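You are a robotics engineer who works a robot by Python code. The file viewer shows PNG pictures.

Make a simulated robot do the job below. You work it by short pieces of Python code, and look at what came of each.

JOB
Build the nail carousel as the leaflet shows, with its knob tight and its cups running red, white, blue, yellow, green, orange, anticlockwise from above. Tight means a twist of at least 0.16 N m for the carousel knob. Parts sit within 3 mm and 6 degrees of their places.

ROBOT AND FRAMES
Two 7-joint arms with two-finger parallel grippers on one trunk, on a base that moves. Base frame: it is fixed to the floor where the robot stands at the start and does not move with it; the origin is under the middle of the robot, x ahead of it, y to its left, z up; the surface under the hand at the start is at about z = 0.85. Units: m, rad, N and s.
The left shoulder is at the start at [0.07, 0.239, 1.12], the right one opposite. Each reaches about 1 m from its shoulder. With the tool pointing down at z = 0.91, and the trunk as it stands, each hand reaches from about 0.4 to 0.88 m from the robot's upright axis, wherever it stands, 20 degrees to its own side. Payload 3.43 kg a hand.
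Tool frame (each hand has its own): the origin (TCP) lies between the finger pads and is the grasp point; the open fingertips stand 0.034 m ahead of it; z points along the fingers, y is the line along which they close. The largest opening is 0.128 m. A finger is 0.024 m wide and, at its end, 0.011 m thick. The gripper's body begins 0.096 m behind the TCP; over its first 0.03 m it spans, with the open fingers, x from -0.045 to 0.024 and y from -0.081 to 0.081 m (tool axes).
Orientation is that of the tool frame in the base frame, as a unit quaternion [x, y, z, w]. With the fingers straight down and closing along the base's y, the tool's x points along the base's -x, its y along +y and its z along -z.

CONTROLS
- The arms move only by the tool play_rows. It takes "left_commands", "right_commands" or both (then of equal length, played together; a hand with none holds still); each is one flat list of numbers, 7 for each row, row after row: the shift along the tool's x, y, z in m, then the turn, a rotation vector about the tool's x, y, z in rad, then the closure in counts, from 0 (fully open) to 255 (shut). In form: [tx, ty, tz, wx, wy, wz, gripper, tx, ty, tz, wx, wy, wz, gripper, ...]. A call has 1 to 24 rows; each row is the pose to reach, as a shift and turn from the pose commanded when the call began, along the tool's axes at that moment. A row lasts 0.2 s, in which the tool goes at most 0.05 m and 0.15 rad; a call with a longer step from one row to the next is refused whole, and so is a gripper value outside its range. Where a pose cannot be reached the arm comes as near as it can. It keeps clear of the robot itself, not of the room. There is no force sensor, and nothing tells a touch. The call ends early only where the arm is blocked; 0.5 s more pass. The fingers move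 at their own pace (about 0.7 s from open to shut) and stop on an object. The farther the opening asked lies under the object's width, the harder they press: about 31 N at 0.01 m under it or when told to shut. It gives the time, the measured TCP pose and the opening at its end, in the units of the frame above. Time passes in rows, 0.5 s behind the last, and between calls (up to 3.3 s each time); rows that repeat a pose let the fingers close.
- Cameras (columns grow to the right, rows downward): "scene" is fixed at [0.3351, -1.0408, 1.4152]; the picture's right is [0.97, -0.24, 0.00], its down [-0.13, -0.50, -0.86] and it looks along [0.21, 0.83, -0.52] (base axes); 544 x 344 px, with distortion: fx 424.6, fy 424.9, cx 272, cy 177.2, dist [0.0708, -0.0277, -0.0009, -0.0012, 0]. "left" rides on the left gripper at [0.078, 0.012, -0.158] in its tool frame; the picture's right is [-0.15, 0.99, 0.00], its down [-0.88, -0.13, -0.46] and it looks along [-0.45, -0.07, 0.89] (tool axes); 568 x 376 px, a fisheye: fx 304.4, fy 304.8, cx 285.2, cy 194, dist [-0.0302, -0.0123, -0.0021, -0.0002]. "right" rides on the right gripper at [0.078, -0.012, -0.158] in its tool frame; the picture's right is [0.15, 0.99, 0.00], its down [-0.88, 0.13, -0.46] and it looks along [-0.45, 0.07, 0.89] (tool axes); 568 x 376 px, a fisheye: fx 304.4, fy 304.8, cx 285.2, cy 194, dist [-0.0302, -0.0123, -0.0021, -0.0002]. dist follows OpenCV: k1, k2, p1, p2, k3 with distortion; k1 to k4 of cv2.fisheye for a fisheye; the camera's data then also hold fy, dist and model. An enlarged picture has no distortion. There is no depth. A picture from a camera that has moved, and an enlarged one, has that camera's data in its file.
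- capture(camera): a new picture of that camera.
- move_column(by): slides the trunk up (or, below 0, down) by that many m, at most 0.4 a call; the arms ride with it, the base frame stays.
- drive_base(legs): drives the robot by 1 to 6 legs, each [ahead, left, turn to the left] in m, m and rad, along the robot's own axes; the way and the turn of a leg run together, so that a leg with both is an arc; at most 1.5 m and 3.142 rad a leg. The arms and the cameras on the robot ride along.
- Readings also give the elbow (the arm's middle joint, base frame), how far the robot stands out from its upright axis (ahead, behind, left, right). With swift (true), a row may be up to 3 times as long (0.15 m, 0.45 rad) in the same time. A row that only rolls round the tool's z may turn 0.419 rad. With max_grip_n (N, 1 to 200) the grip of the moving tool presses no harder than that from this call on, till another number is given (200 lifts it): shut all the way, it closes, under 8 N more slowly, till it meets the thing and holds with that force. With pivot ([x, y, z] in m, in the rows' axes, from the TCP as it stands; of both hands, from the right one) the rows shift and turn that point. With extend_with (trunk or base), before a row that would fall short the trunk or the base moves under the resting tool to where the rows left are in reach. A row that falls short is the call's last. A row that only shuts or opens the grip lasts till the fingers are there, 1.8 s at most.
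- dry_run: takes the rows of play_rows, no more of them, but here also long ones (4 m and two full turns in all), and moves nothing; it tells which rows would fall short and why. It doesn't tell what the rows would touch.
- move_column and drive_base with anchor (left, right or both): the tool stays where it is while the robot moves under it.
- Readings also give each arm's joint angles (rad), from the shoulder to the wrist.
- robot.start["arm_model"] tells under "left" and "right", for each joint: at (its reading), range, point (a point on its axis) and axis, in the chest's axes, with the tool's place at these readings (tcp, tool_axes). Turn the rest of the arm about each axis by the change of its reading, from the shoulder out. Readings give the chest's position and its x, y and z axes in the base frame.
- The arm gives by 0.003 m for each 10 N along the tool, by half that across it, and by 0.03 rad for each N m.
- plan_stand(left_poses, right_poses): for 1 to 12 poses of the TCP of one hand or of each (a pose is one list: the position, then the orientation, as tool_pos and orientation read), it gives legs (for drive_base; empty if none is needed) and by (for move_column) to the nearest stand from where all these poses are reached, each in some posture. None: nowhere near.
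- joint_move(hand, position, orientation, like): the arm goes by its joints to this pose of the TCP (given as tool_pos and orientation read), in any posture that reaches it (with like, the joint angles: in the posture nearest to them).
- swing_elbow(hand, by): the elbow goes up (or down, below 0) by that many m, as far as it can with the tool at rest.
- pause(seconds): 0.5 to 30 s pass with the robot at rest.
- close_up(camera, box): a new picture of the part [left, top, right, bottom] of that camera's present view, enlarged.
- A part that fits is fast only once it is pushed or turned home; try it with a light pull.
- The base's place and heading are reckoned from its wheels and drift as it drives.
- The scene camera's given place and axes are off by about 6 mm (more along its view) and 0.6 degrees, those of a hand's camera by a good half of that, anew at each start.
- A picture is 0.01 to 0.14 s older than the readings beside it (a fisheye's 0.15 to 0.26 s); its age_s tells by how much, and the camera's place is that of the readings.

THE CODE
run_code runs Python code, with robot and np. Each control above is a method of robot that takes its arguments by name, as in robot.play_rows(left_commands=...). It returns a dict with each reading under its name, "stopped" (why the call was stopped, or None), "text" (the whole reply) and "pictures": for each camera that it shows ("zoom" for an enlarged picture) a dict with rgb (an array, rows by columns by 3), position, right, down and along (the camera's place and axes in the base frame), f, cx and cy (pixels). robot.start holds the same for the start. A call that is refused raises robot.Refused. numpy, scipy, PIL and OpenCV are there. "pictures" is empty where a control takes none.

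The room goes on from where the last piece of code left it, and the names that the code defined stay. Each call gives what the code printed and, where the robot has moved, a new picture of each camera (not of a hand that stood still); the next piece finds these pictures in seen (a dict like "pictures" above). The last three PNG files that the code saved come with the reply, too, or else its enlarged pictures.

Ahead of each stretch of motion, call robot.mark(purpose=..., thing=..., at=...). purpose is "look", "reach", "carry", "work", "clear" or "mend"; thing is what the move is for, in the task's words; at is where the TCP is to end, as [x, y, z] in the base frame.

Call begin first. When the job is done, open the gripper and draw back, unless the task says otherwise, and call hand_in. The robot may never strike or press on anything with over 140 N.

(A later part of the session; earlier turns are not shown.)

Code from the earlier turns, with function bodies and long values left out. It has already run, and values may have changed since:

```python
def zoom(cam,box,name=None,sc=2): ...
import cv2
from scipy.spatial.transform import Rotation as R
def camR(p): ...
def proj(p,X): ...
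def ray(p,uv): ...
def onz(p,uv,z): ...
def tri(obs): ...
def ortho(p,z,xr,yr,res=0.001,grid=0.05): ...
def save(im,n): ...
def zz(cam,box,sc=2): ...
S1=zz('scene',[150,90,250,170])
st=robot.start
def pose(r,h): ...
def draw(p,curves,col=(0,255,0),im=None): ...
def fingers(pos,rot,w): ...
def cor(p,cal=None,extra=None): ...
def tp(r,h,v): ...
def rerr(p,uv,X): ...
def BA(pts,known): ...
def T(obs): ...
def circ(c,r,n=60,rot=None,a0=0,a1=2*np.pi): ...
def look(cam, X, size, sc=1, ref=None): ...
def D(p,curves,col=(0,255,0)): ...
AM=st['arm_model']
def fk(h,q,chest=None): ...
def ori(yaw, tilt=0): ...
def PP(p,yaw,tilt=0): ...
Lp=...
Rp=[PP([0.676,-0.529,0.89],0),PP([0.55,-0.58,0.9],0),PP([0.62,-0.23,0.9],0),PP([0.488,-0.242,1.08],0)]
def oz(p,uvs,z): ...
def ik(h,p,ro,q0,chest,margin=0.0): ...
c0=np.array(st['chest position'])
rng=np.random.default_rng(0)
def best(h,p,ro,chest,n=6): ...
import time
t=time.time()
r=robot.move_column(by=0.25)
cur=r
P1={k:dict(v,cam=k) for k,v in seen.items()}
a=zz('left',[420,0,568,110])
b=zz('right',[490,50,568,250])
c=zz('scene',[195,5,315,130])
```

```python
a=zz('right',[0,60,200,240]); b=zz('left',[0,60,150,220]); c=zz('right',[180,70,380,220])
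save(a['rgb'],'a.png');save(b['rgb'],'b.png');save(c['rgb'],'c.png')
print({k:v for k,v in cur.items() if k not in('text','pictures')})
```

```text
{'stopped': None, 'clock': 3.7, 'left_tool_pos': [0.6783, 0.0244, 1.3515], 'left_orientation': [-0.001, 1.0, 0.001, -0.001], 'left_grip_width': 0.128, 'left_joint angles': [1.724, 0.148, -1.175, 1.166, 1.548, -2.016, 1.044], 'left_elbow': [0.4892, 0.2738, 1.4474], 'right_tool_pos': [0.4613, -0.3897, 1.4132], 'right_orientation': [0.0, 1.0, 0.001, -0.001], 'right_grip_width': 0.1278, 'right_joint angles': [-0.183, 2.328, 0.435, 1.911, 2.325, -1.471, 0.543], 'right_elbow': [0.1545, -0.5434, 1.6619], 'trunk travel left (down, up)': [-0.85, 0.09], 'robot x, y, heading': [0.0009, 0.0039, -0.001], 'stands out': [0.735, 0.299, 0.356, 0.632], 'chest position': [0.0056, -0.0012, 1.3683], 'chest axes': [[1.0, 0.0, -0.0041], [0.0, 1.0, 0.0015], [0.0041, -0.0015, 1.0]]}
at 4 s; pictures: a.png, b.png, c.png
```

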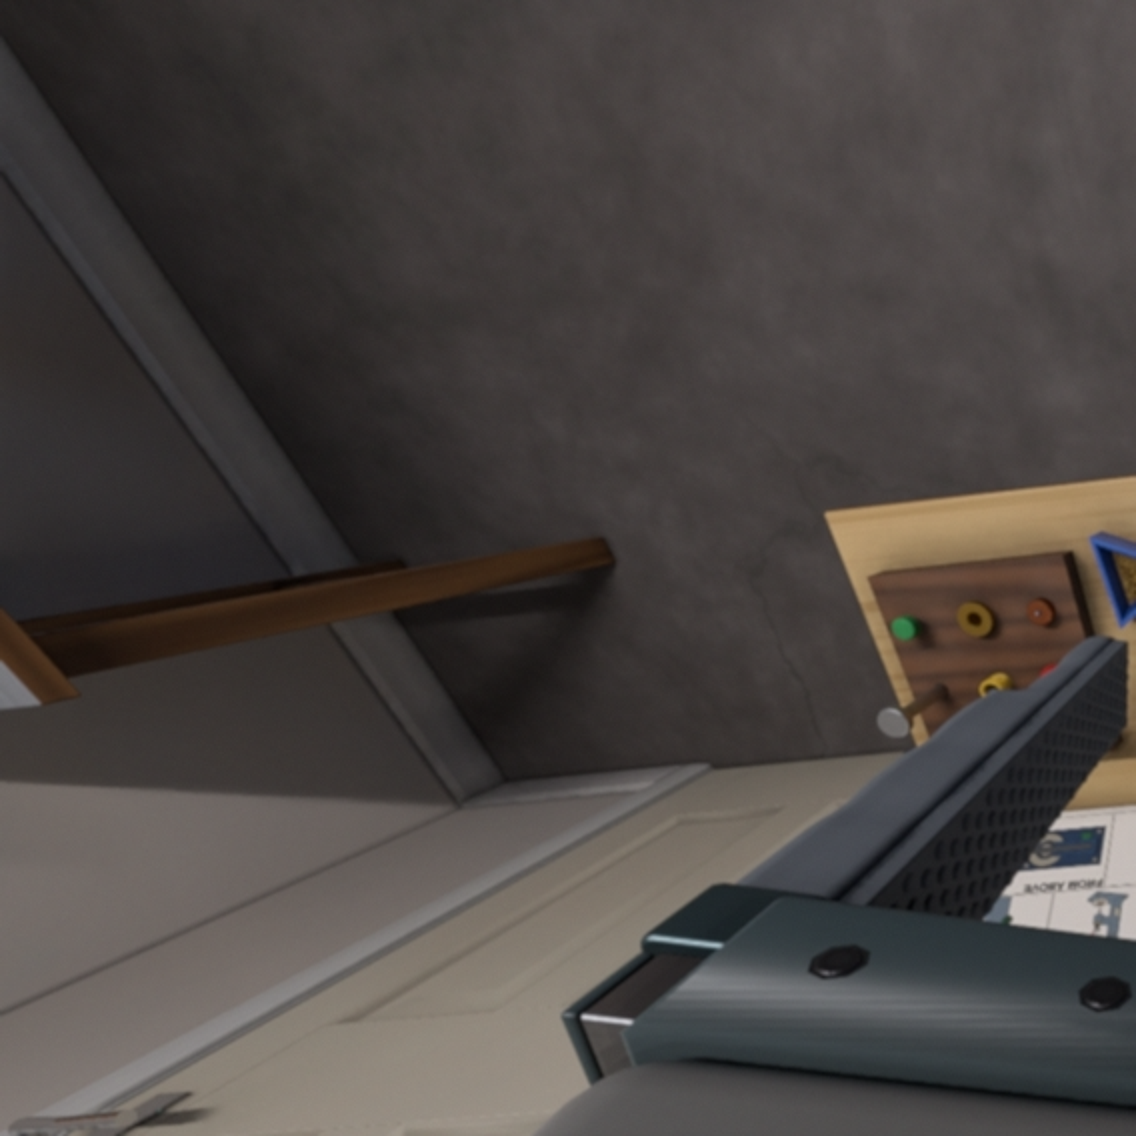

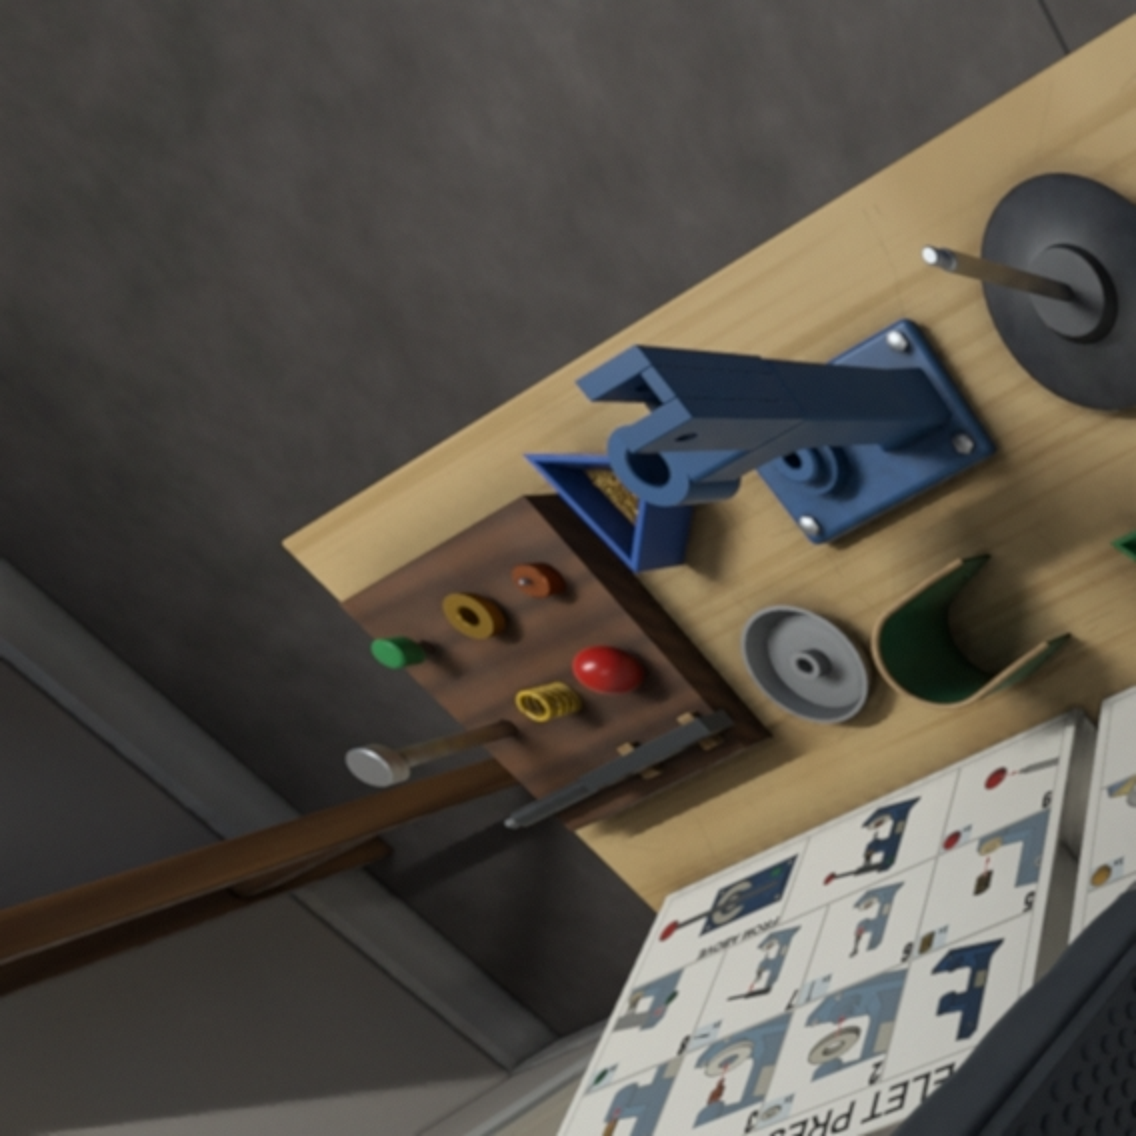

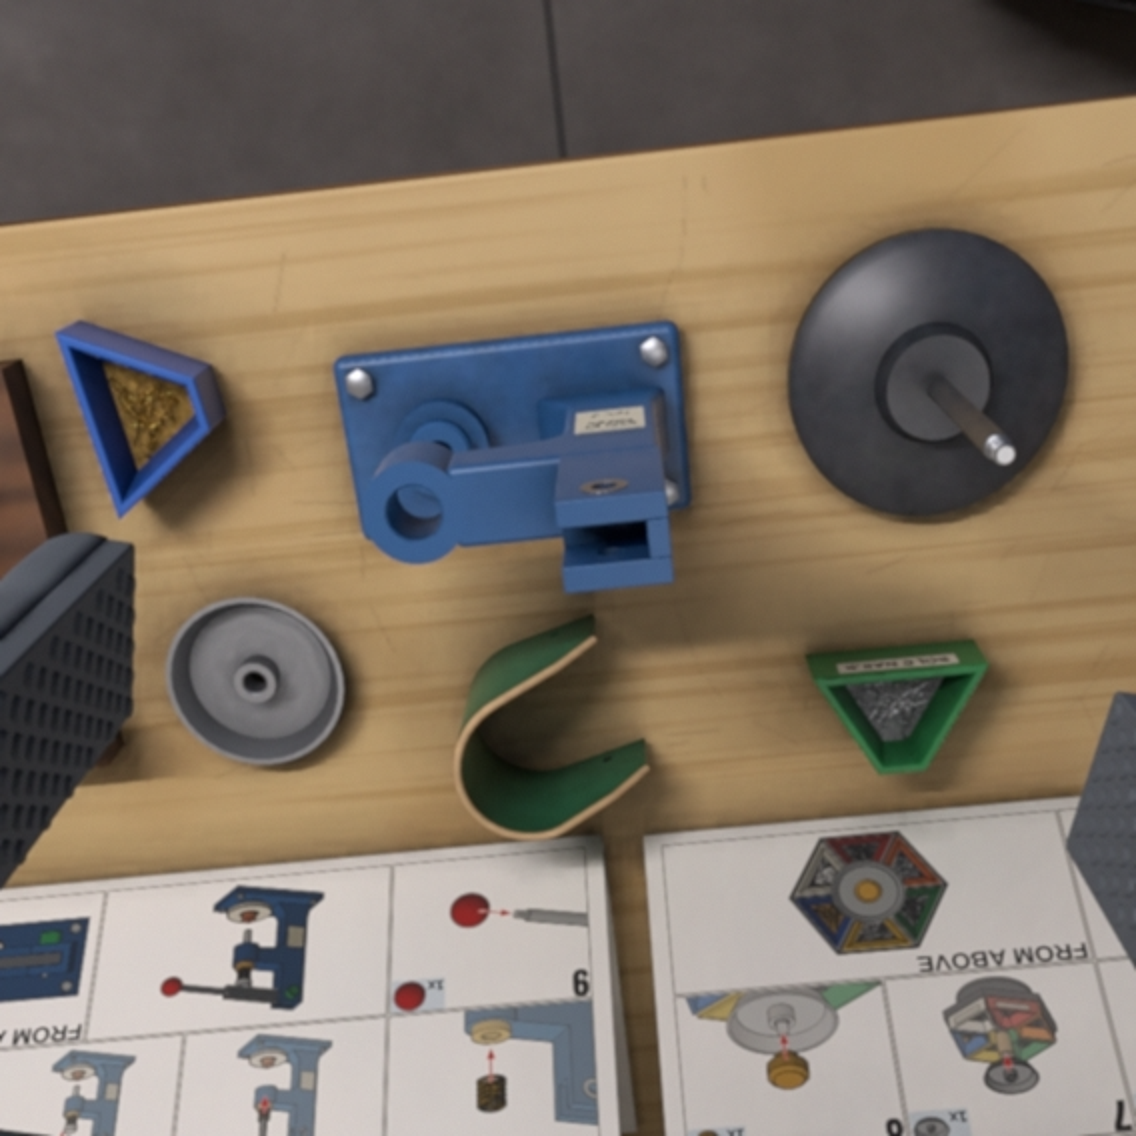

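```python
a=zz('scene',[40,130,340,344]); b=zz('right',[280,0,568,120]); c=zz('left',[130,50,370,210])
save(a['rgb'],'a.png');save(b['rgb'],'b.png');save(c['rgb'][::-1,::-1].copy(),'c.png')
```

```text
at 4 s; pictures: a.png, b.png, c.png
```

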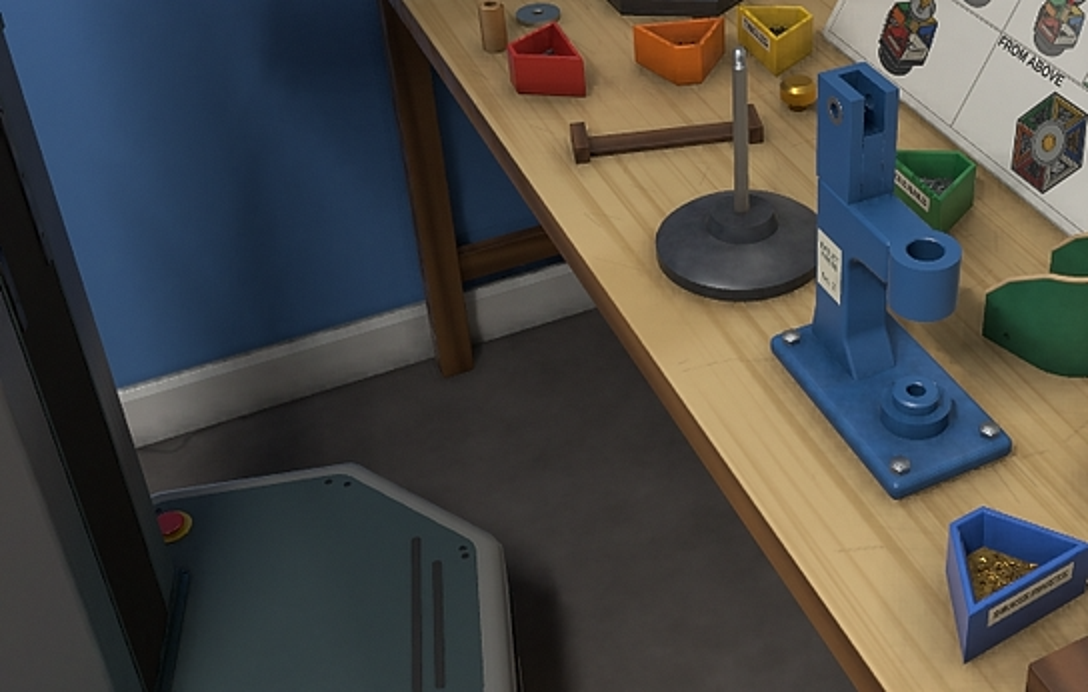

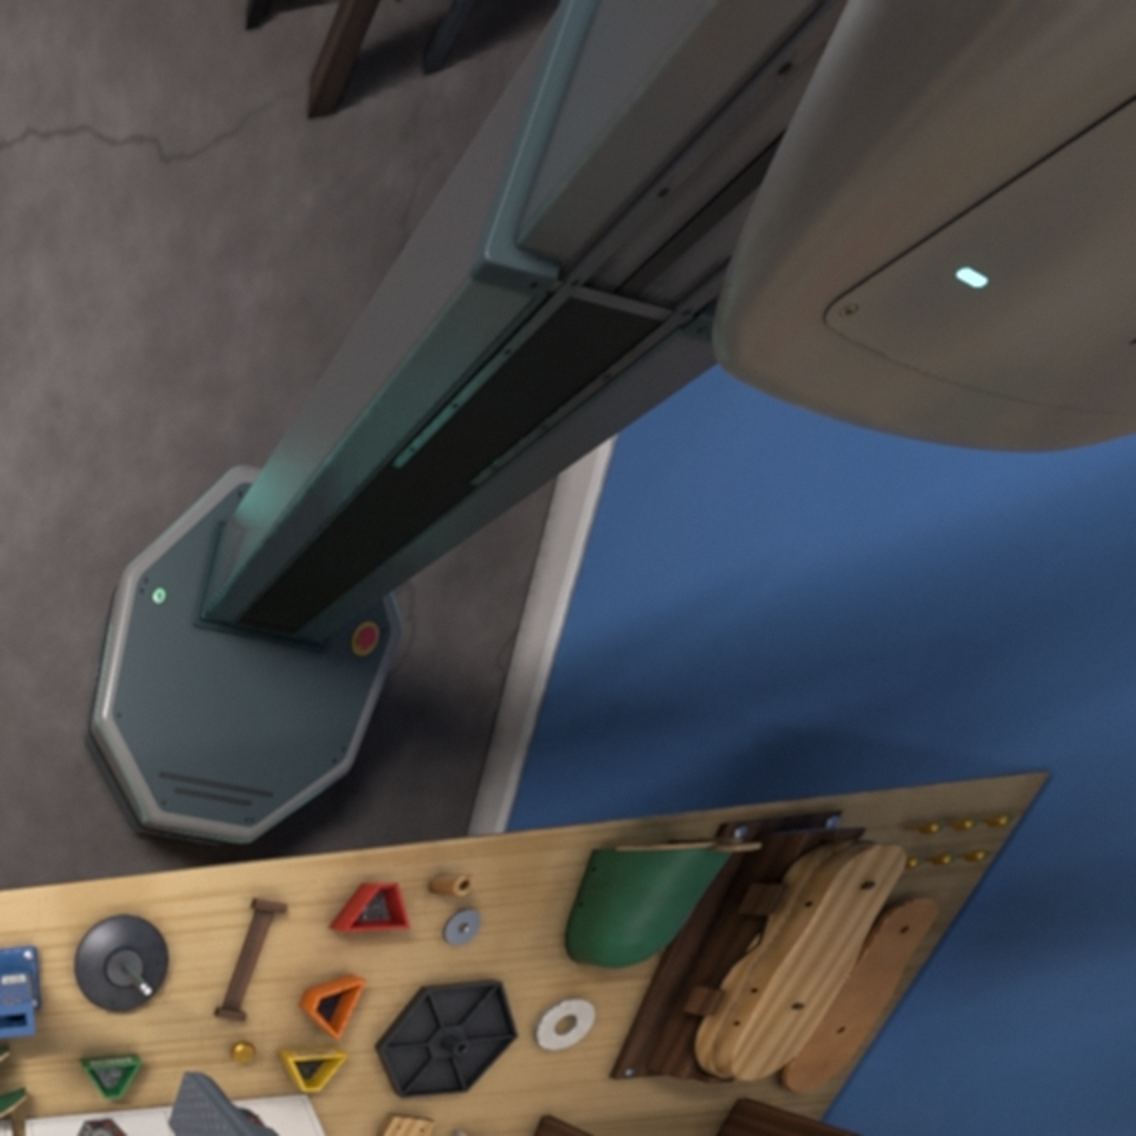

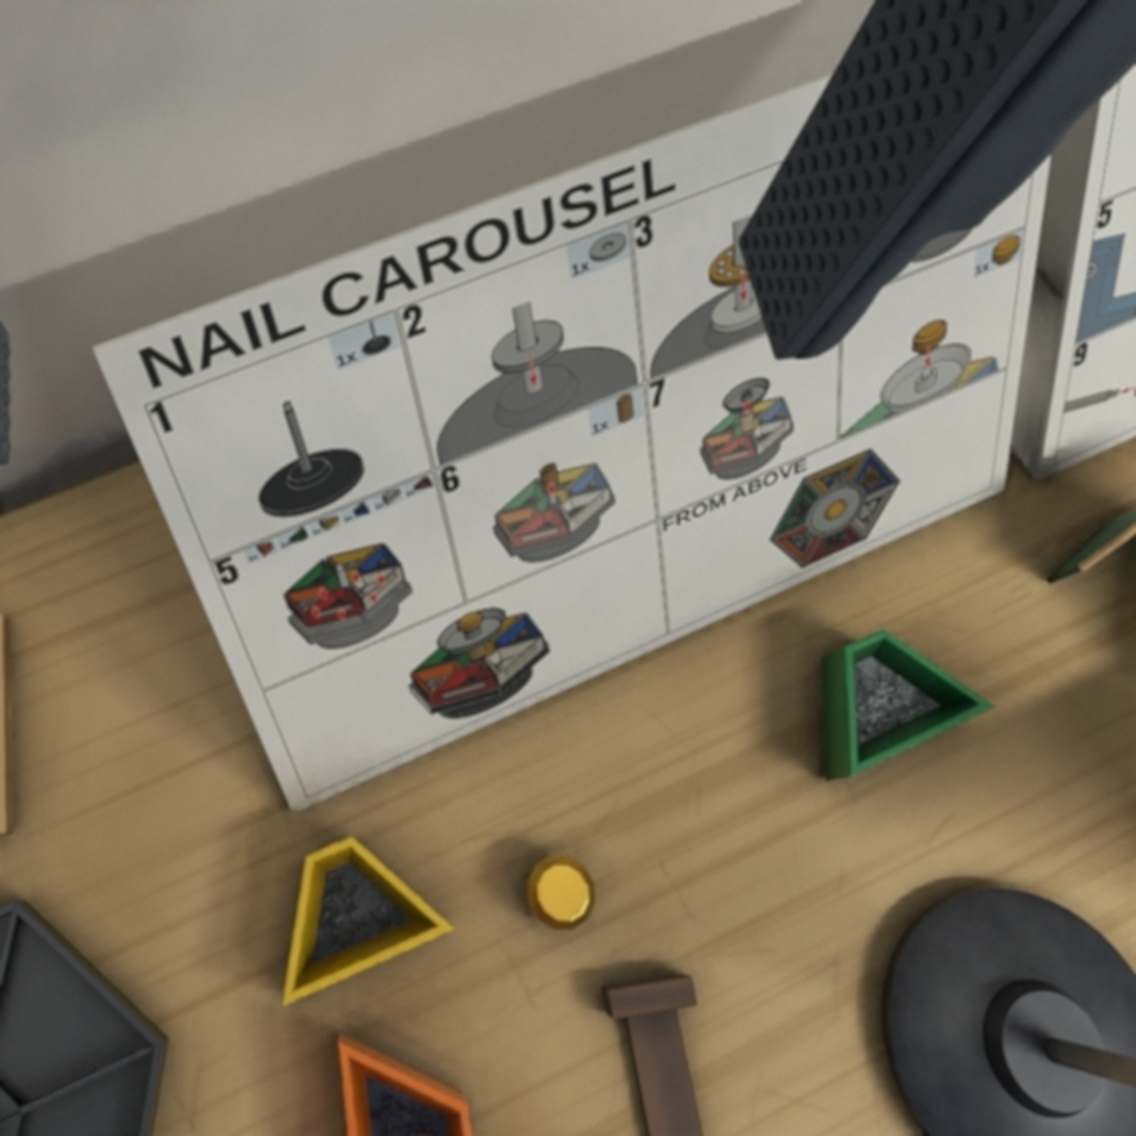

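```python
a=zz('scene',[135,85,195,125]); b=look('left',[0.32,0.42,0.86],60,1); b2=look('right',[0.28,0.36,0.86],50,1); c=zz('scene',[205,55,275,105])
def br(im,g=0.6): return (255*(im/255.)**g).astype(np.uint8)
save(br(a['rgb']),'a.png');save(br(np.hstack([b['rgb'],b2['rgb']])),'b.png');save(br(c['rgb']),'c.png')
print(oz(S1,[(146,296),(85,215),(468,205)],0.852))
```

```text
[[0.2688 0.294  0.852 ]
 [0.2462 0.3805 0.852 ]
 [0.3946 0.355  0.852 ]]
at 4 s; pictures: a.png, b.png, c.png
```

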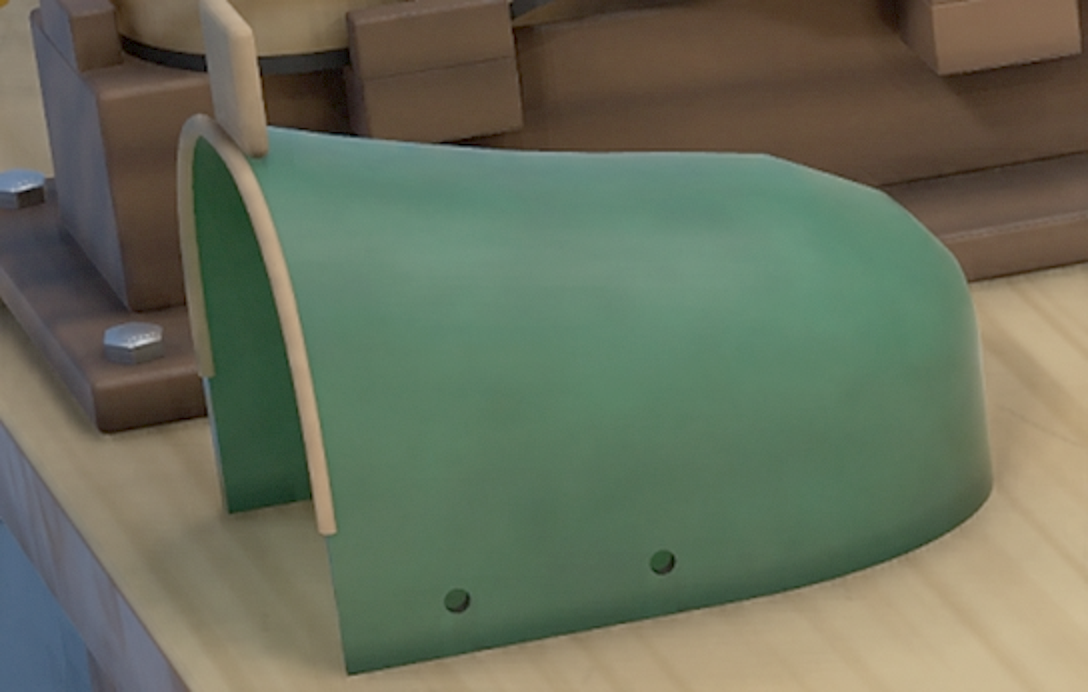

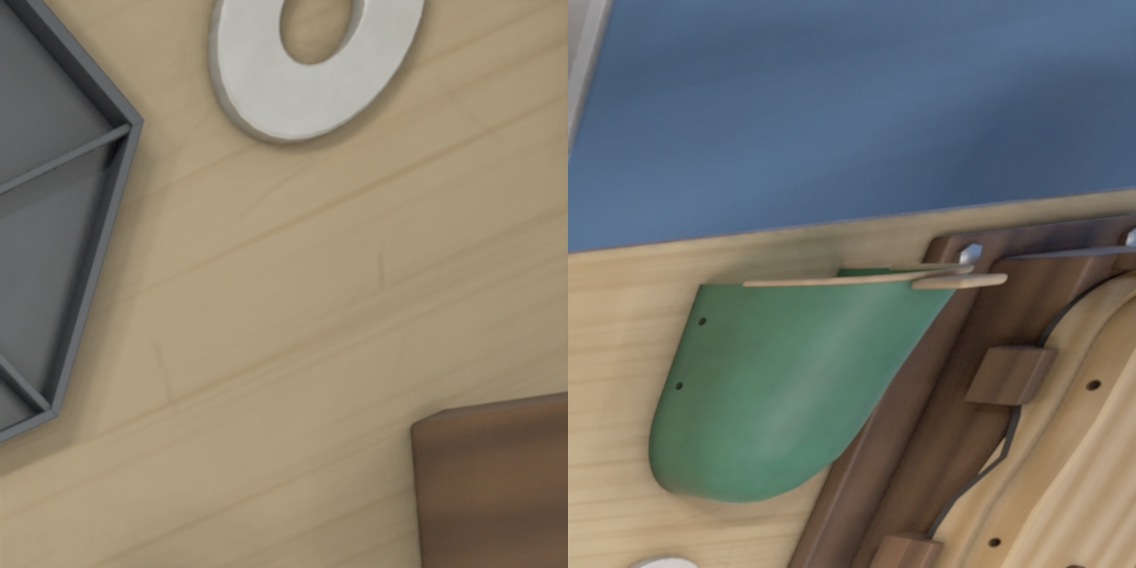

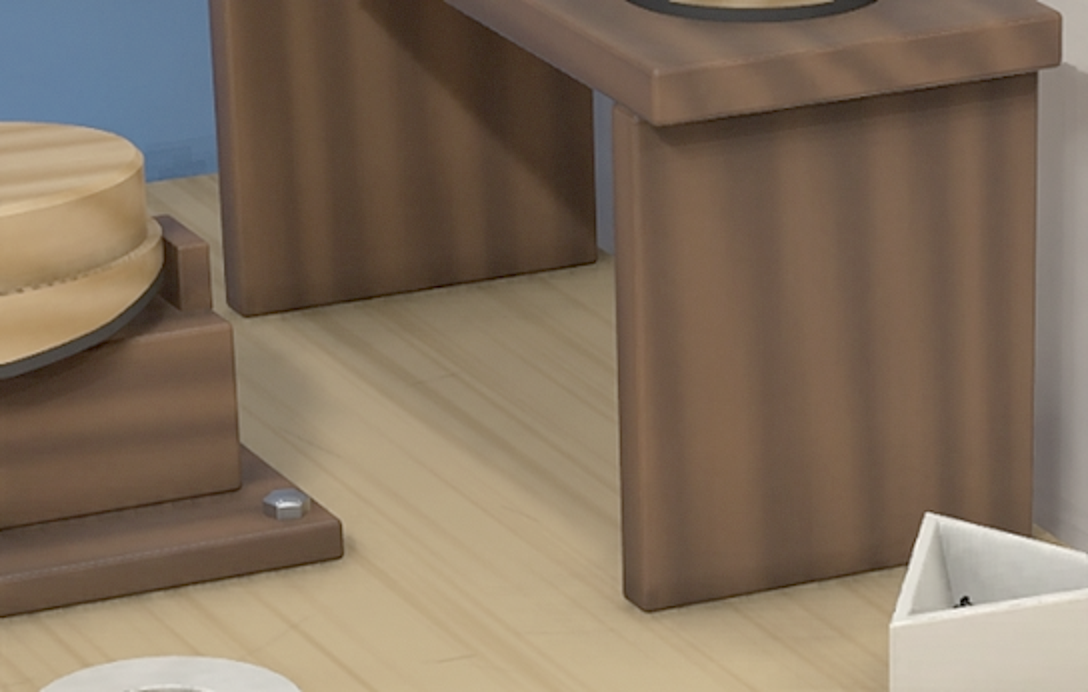

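```python
LZ=zz('left',[130,50,370,210])
SZ=zz('scene',[275,40,445,210],2)
N=1135
tl=T([(LZ,(N-93,N-348)),(SZ,(402,28))]); bl=T([(LZ,(N-293,N-811)),(SZ,(212,394))]); print(tl,bl)
bl=np.array([0.6287,0.0785,0.853]); brr=np.array([0.7342,-0.328,0.853]); tl=tl[0]
ex=(brr-bl)/np.linalg.norm(brr-bl); ey=tl-bl; ey-=ex*(ey@ex); Hh=np.linalg.norm(ey); ey/=Hh; print(Hh,np.degrees(np.arccos(ey[2])))
def rect(p,u0,u1,v0,v1,res):
    U,V=np.meshgrid(np.arange(u0,u1,res),np.arange(v1,v0,-res))
    uv=proj(cor(p),bl+U[...,None]*ex+V[...,None]*ey).astype(np.float32)
    return cv2.remap(p['rgb'],uv[...,0],uv[...,1],cv2.INTER_CUBIC)
a=zz('scene',[325,60,400,120],1)
save(rect(a,0.10,0.32,Hh-0.125,Hh-0.02,0.0002),'a.png')
a=zz('scene',[275,40,445,210],1)
save(rect(a,0,0.42,0,Hh,0.0004),'b.png')
c=look('right',[0.62,-0.73,0.885],30,1); d=look('scene',[0.62,-0.70,0.885],50,1)
save(c['rgb'],'c.png')
```

```text
(array([0.7756, 0.1174, 1.1127]), [0.001, 0.001]) (array([0.6294, 0.0786, 0.8647]), [0.0017, 0.0017])
0.30091554317719665 30.32442140731122
at 4 s; pictures: a.png, b.png, c.png
```

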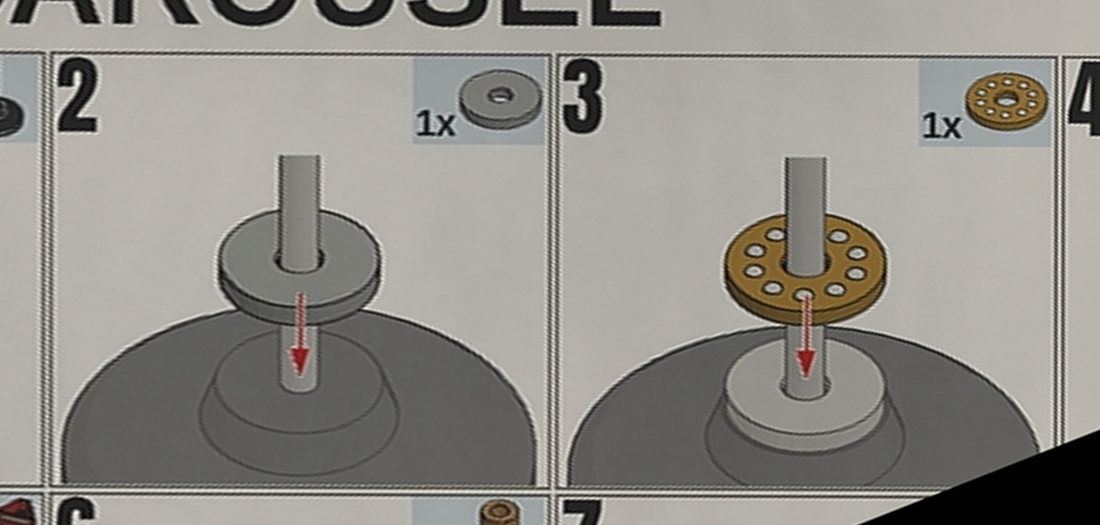

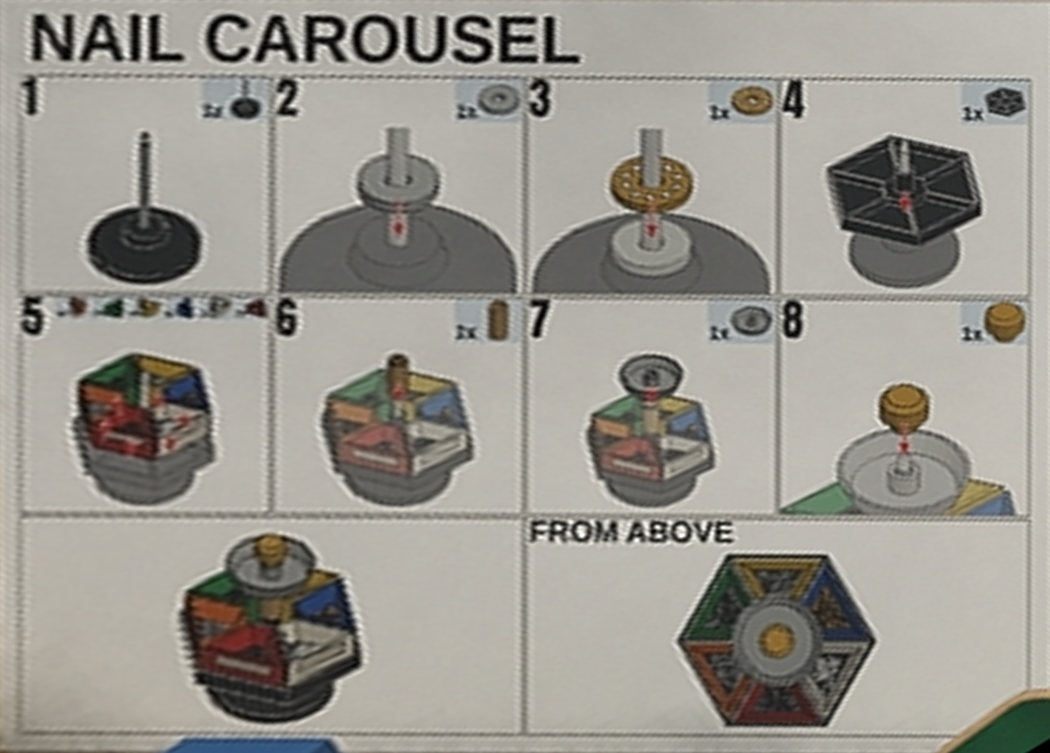

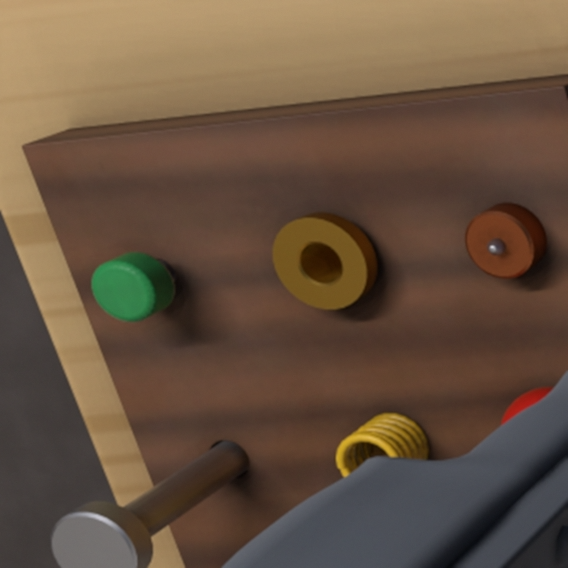

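```python
a=zz('right',[100,0,400,100]); b=zz('right',[0,0,200,130]); c=zz('left',[0,0,260,130])
for p in (a,b,c): print(p['f'],p['cx'],p['cy'])
save(br(a['rgb'],0.7),'a.png');save(br(b['rgb'],0.7),'b.png');save(br(c['rgb'],0.7),'c.png')
```

```text
827.0 738.7 1087.1
590.2 1265.7 1265.7
551.4 1182.5 1182.5
at 4 s; pictures: a.png, b.png, c.png
```

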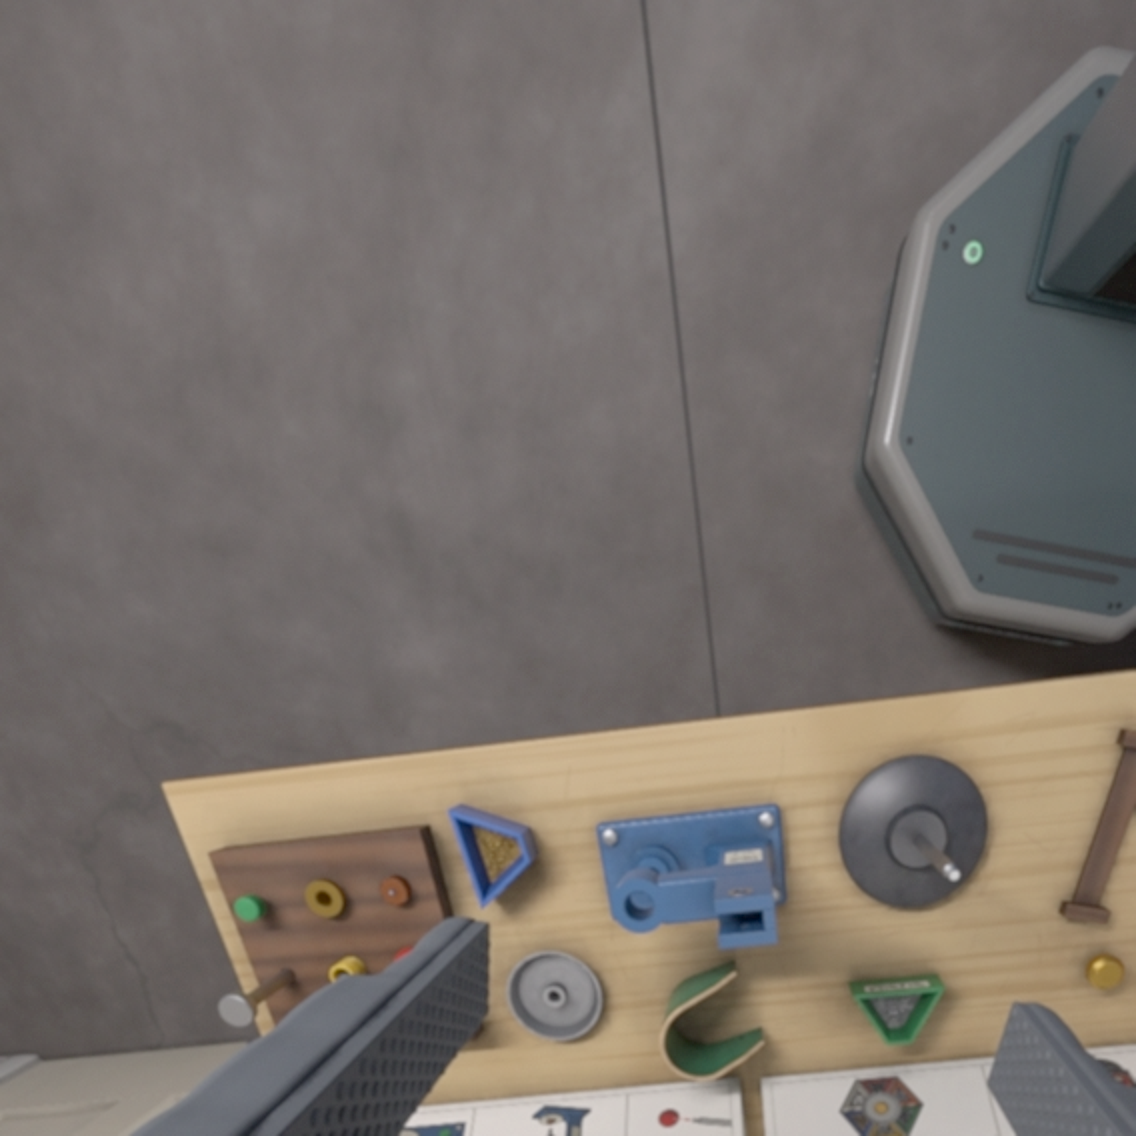

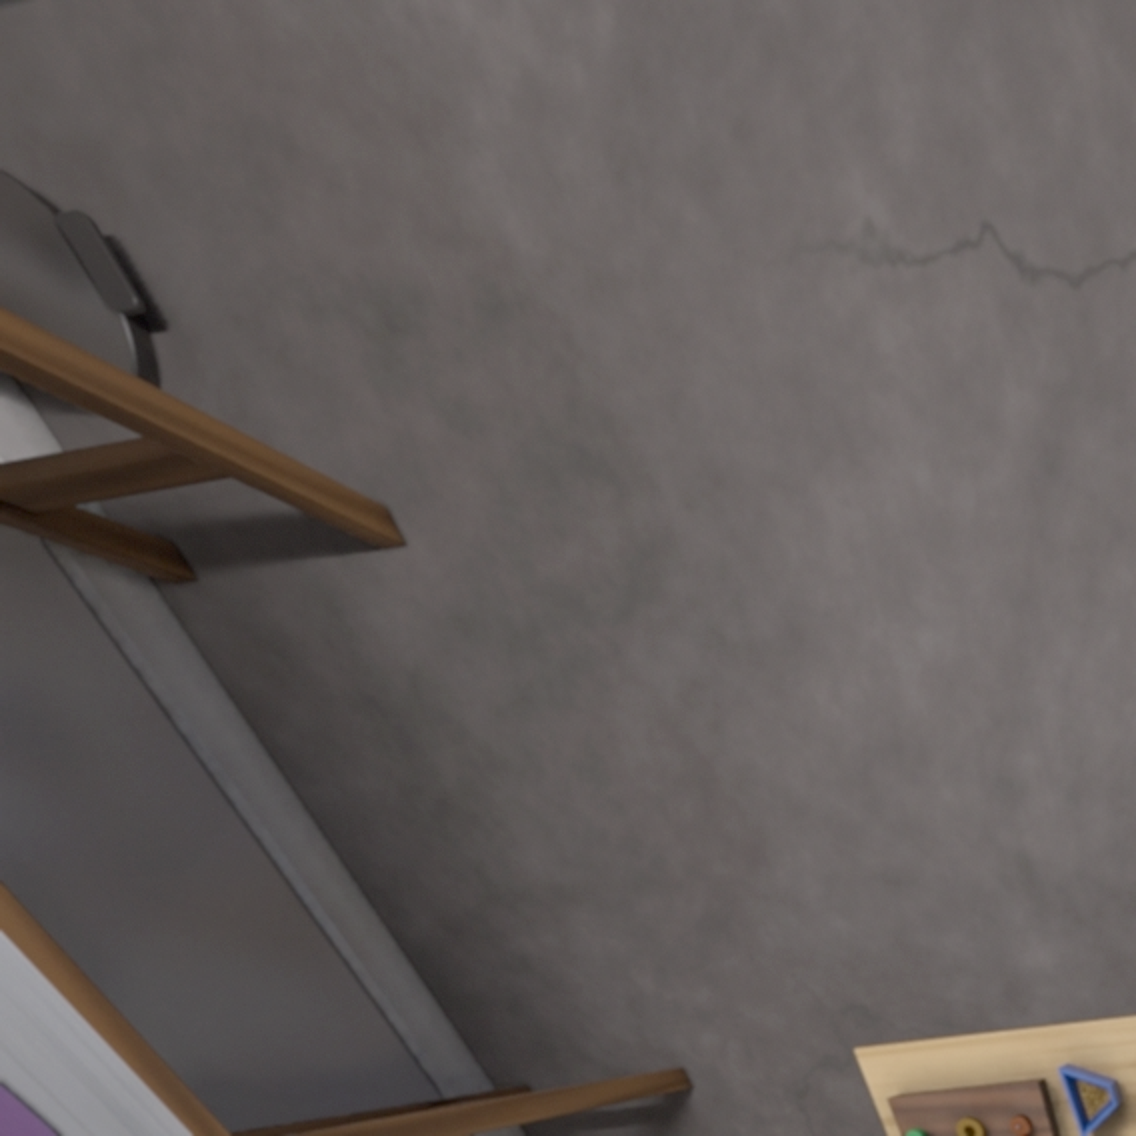

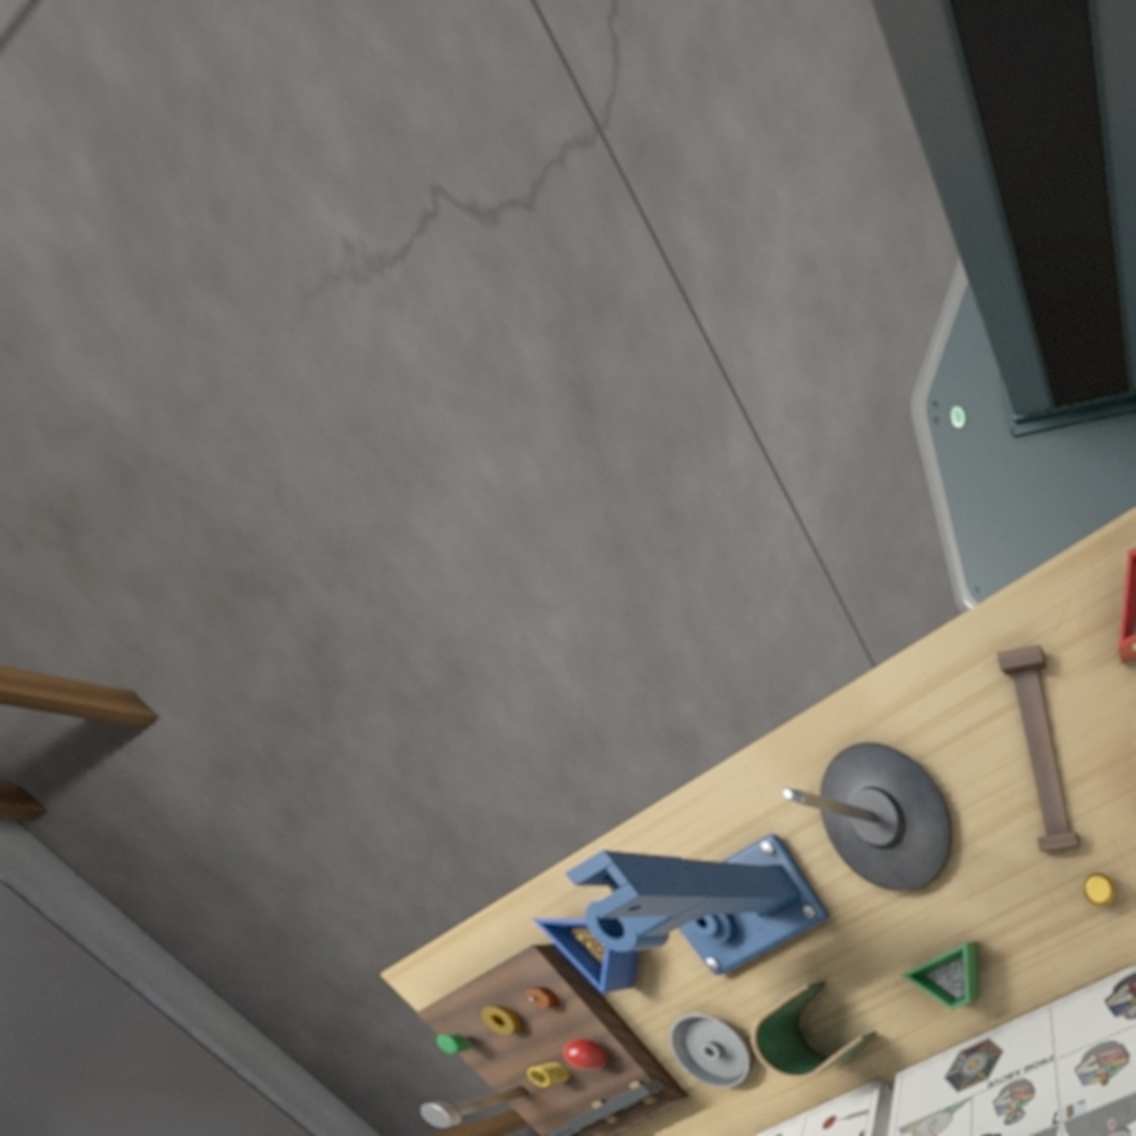

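```python
a=zz('right',[0,0,60,376]); b=zz('left',[0,0,60,376]); c=zz('right',[0,0,568,376])
for p in (a,b,c): print(p['f'],p['cx'],p['cy'])
save(br(a['rgb'],0.8),'a.png');save(br(b['rgb'],0.8),'b.png');save(br(c['rgb'],0.8),'c.png')
```

```text
264.8 568.1 568.1
264.8 568.1 568.1
264.8 568.1 568.1
at 4 s; pictures: a.png, b.png, c.png
```

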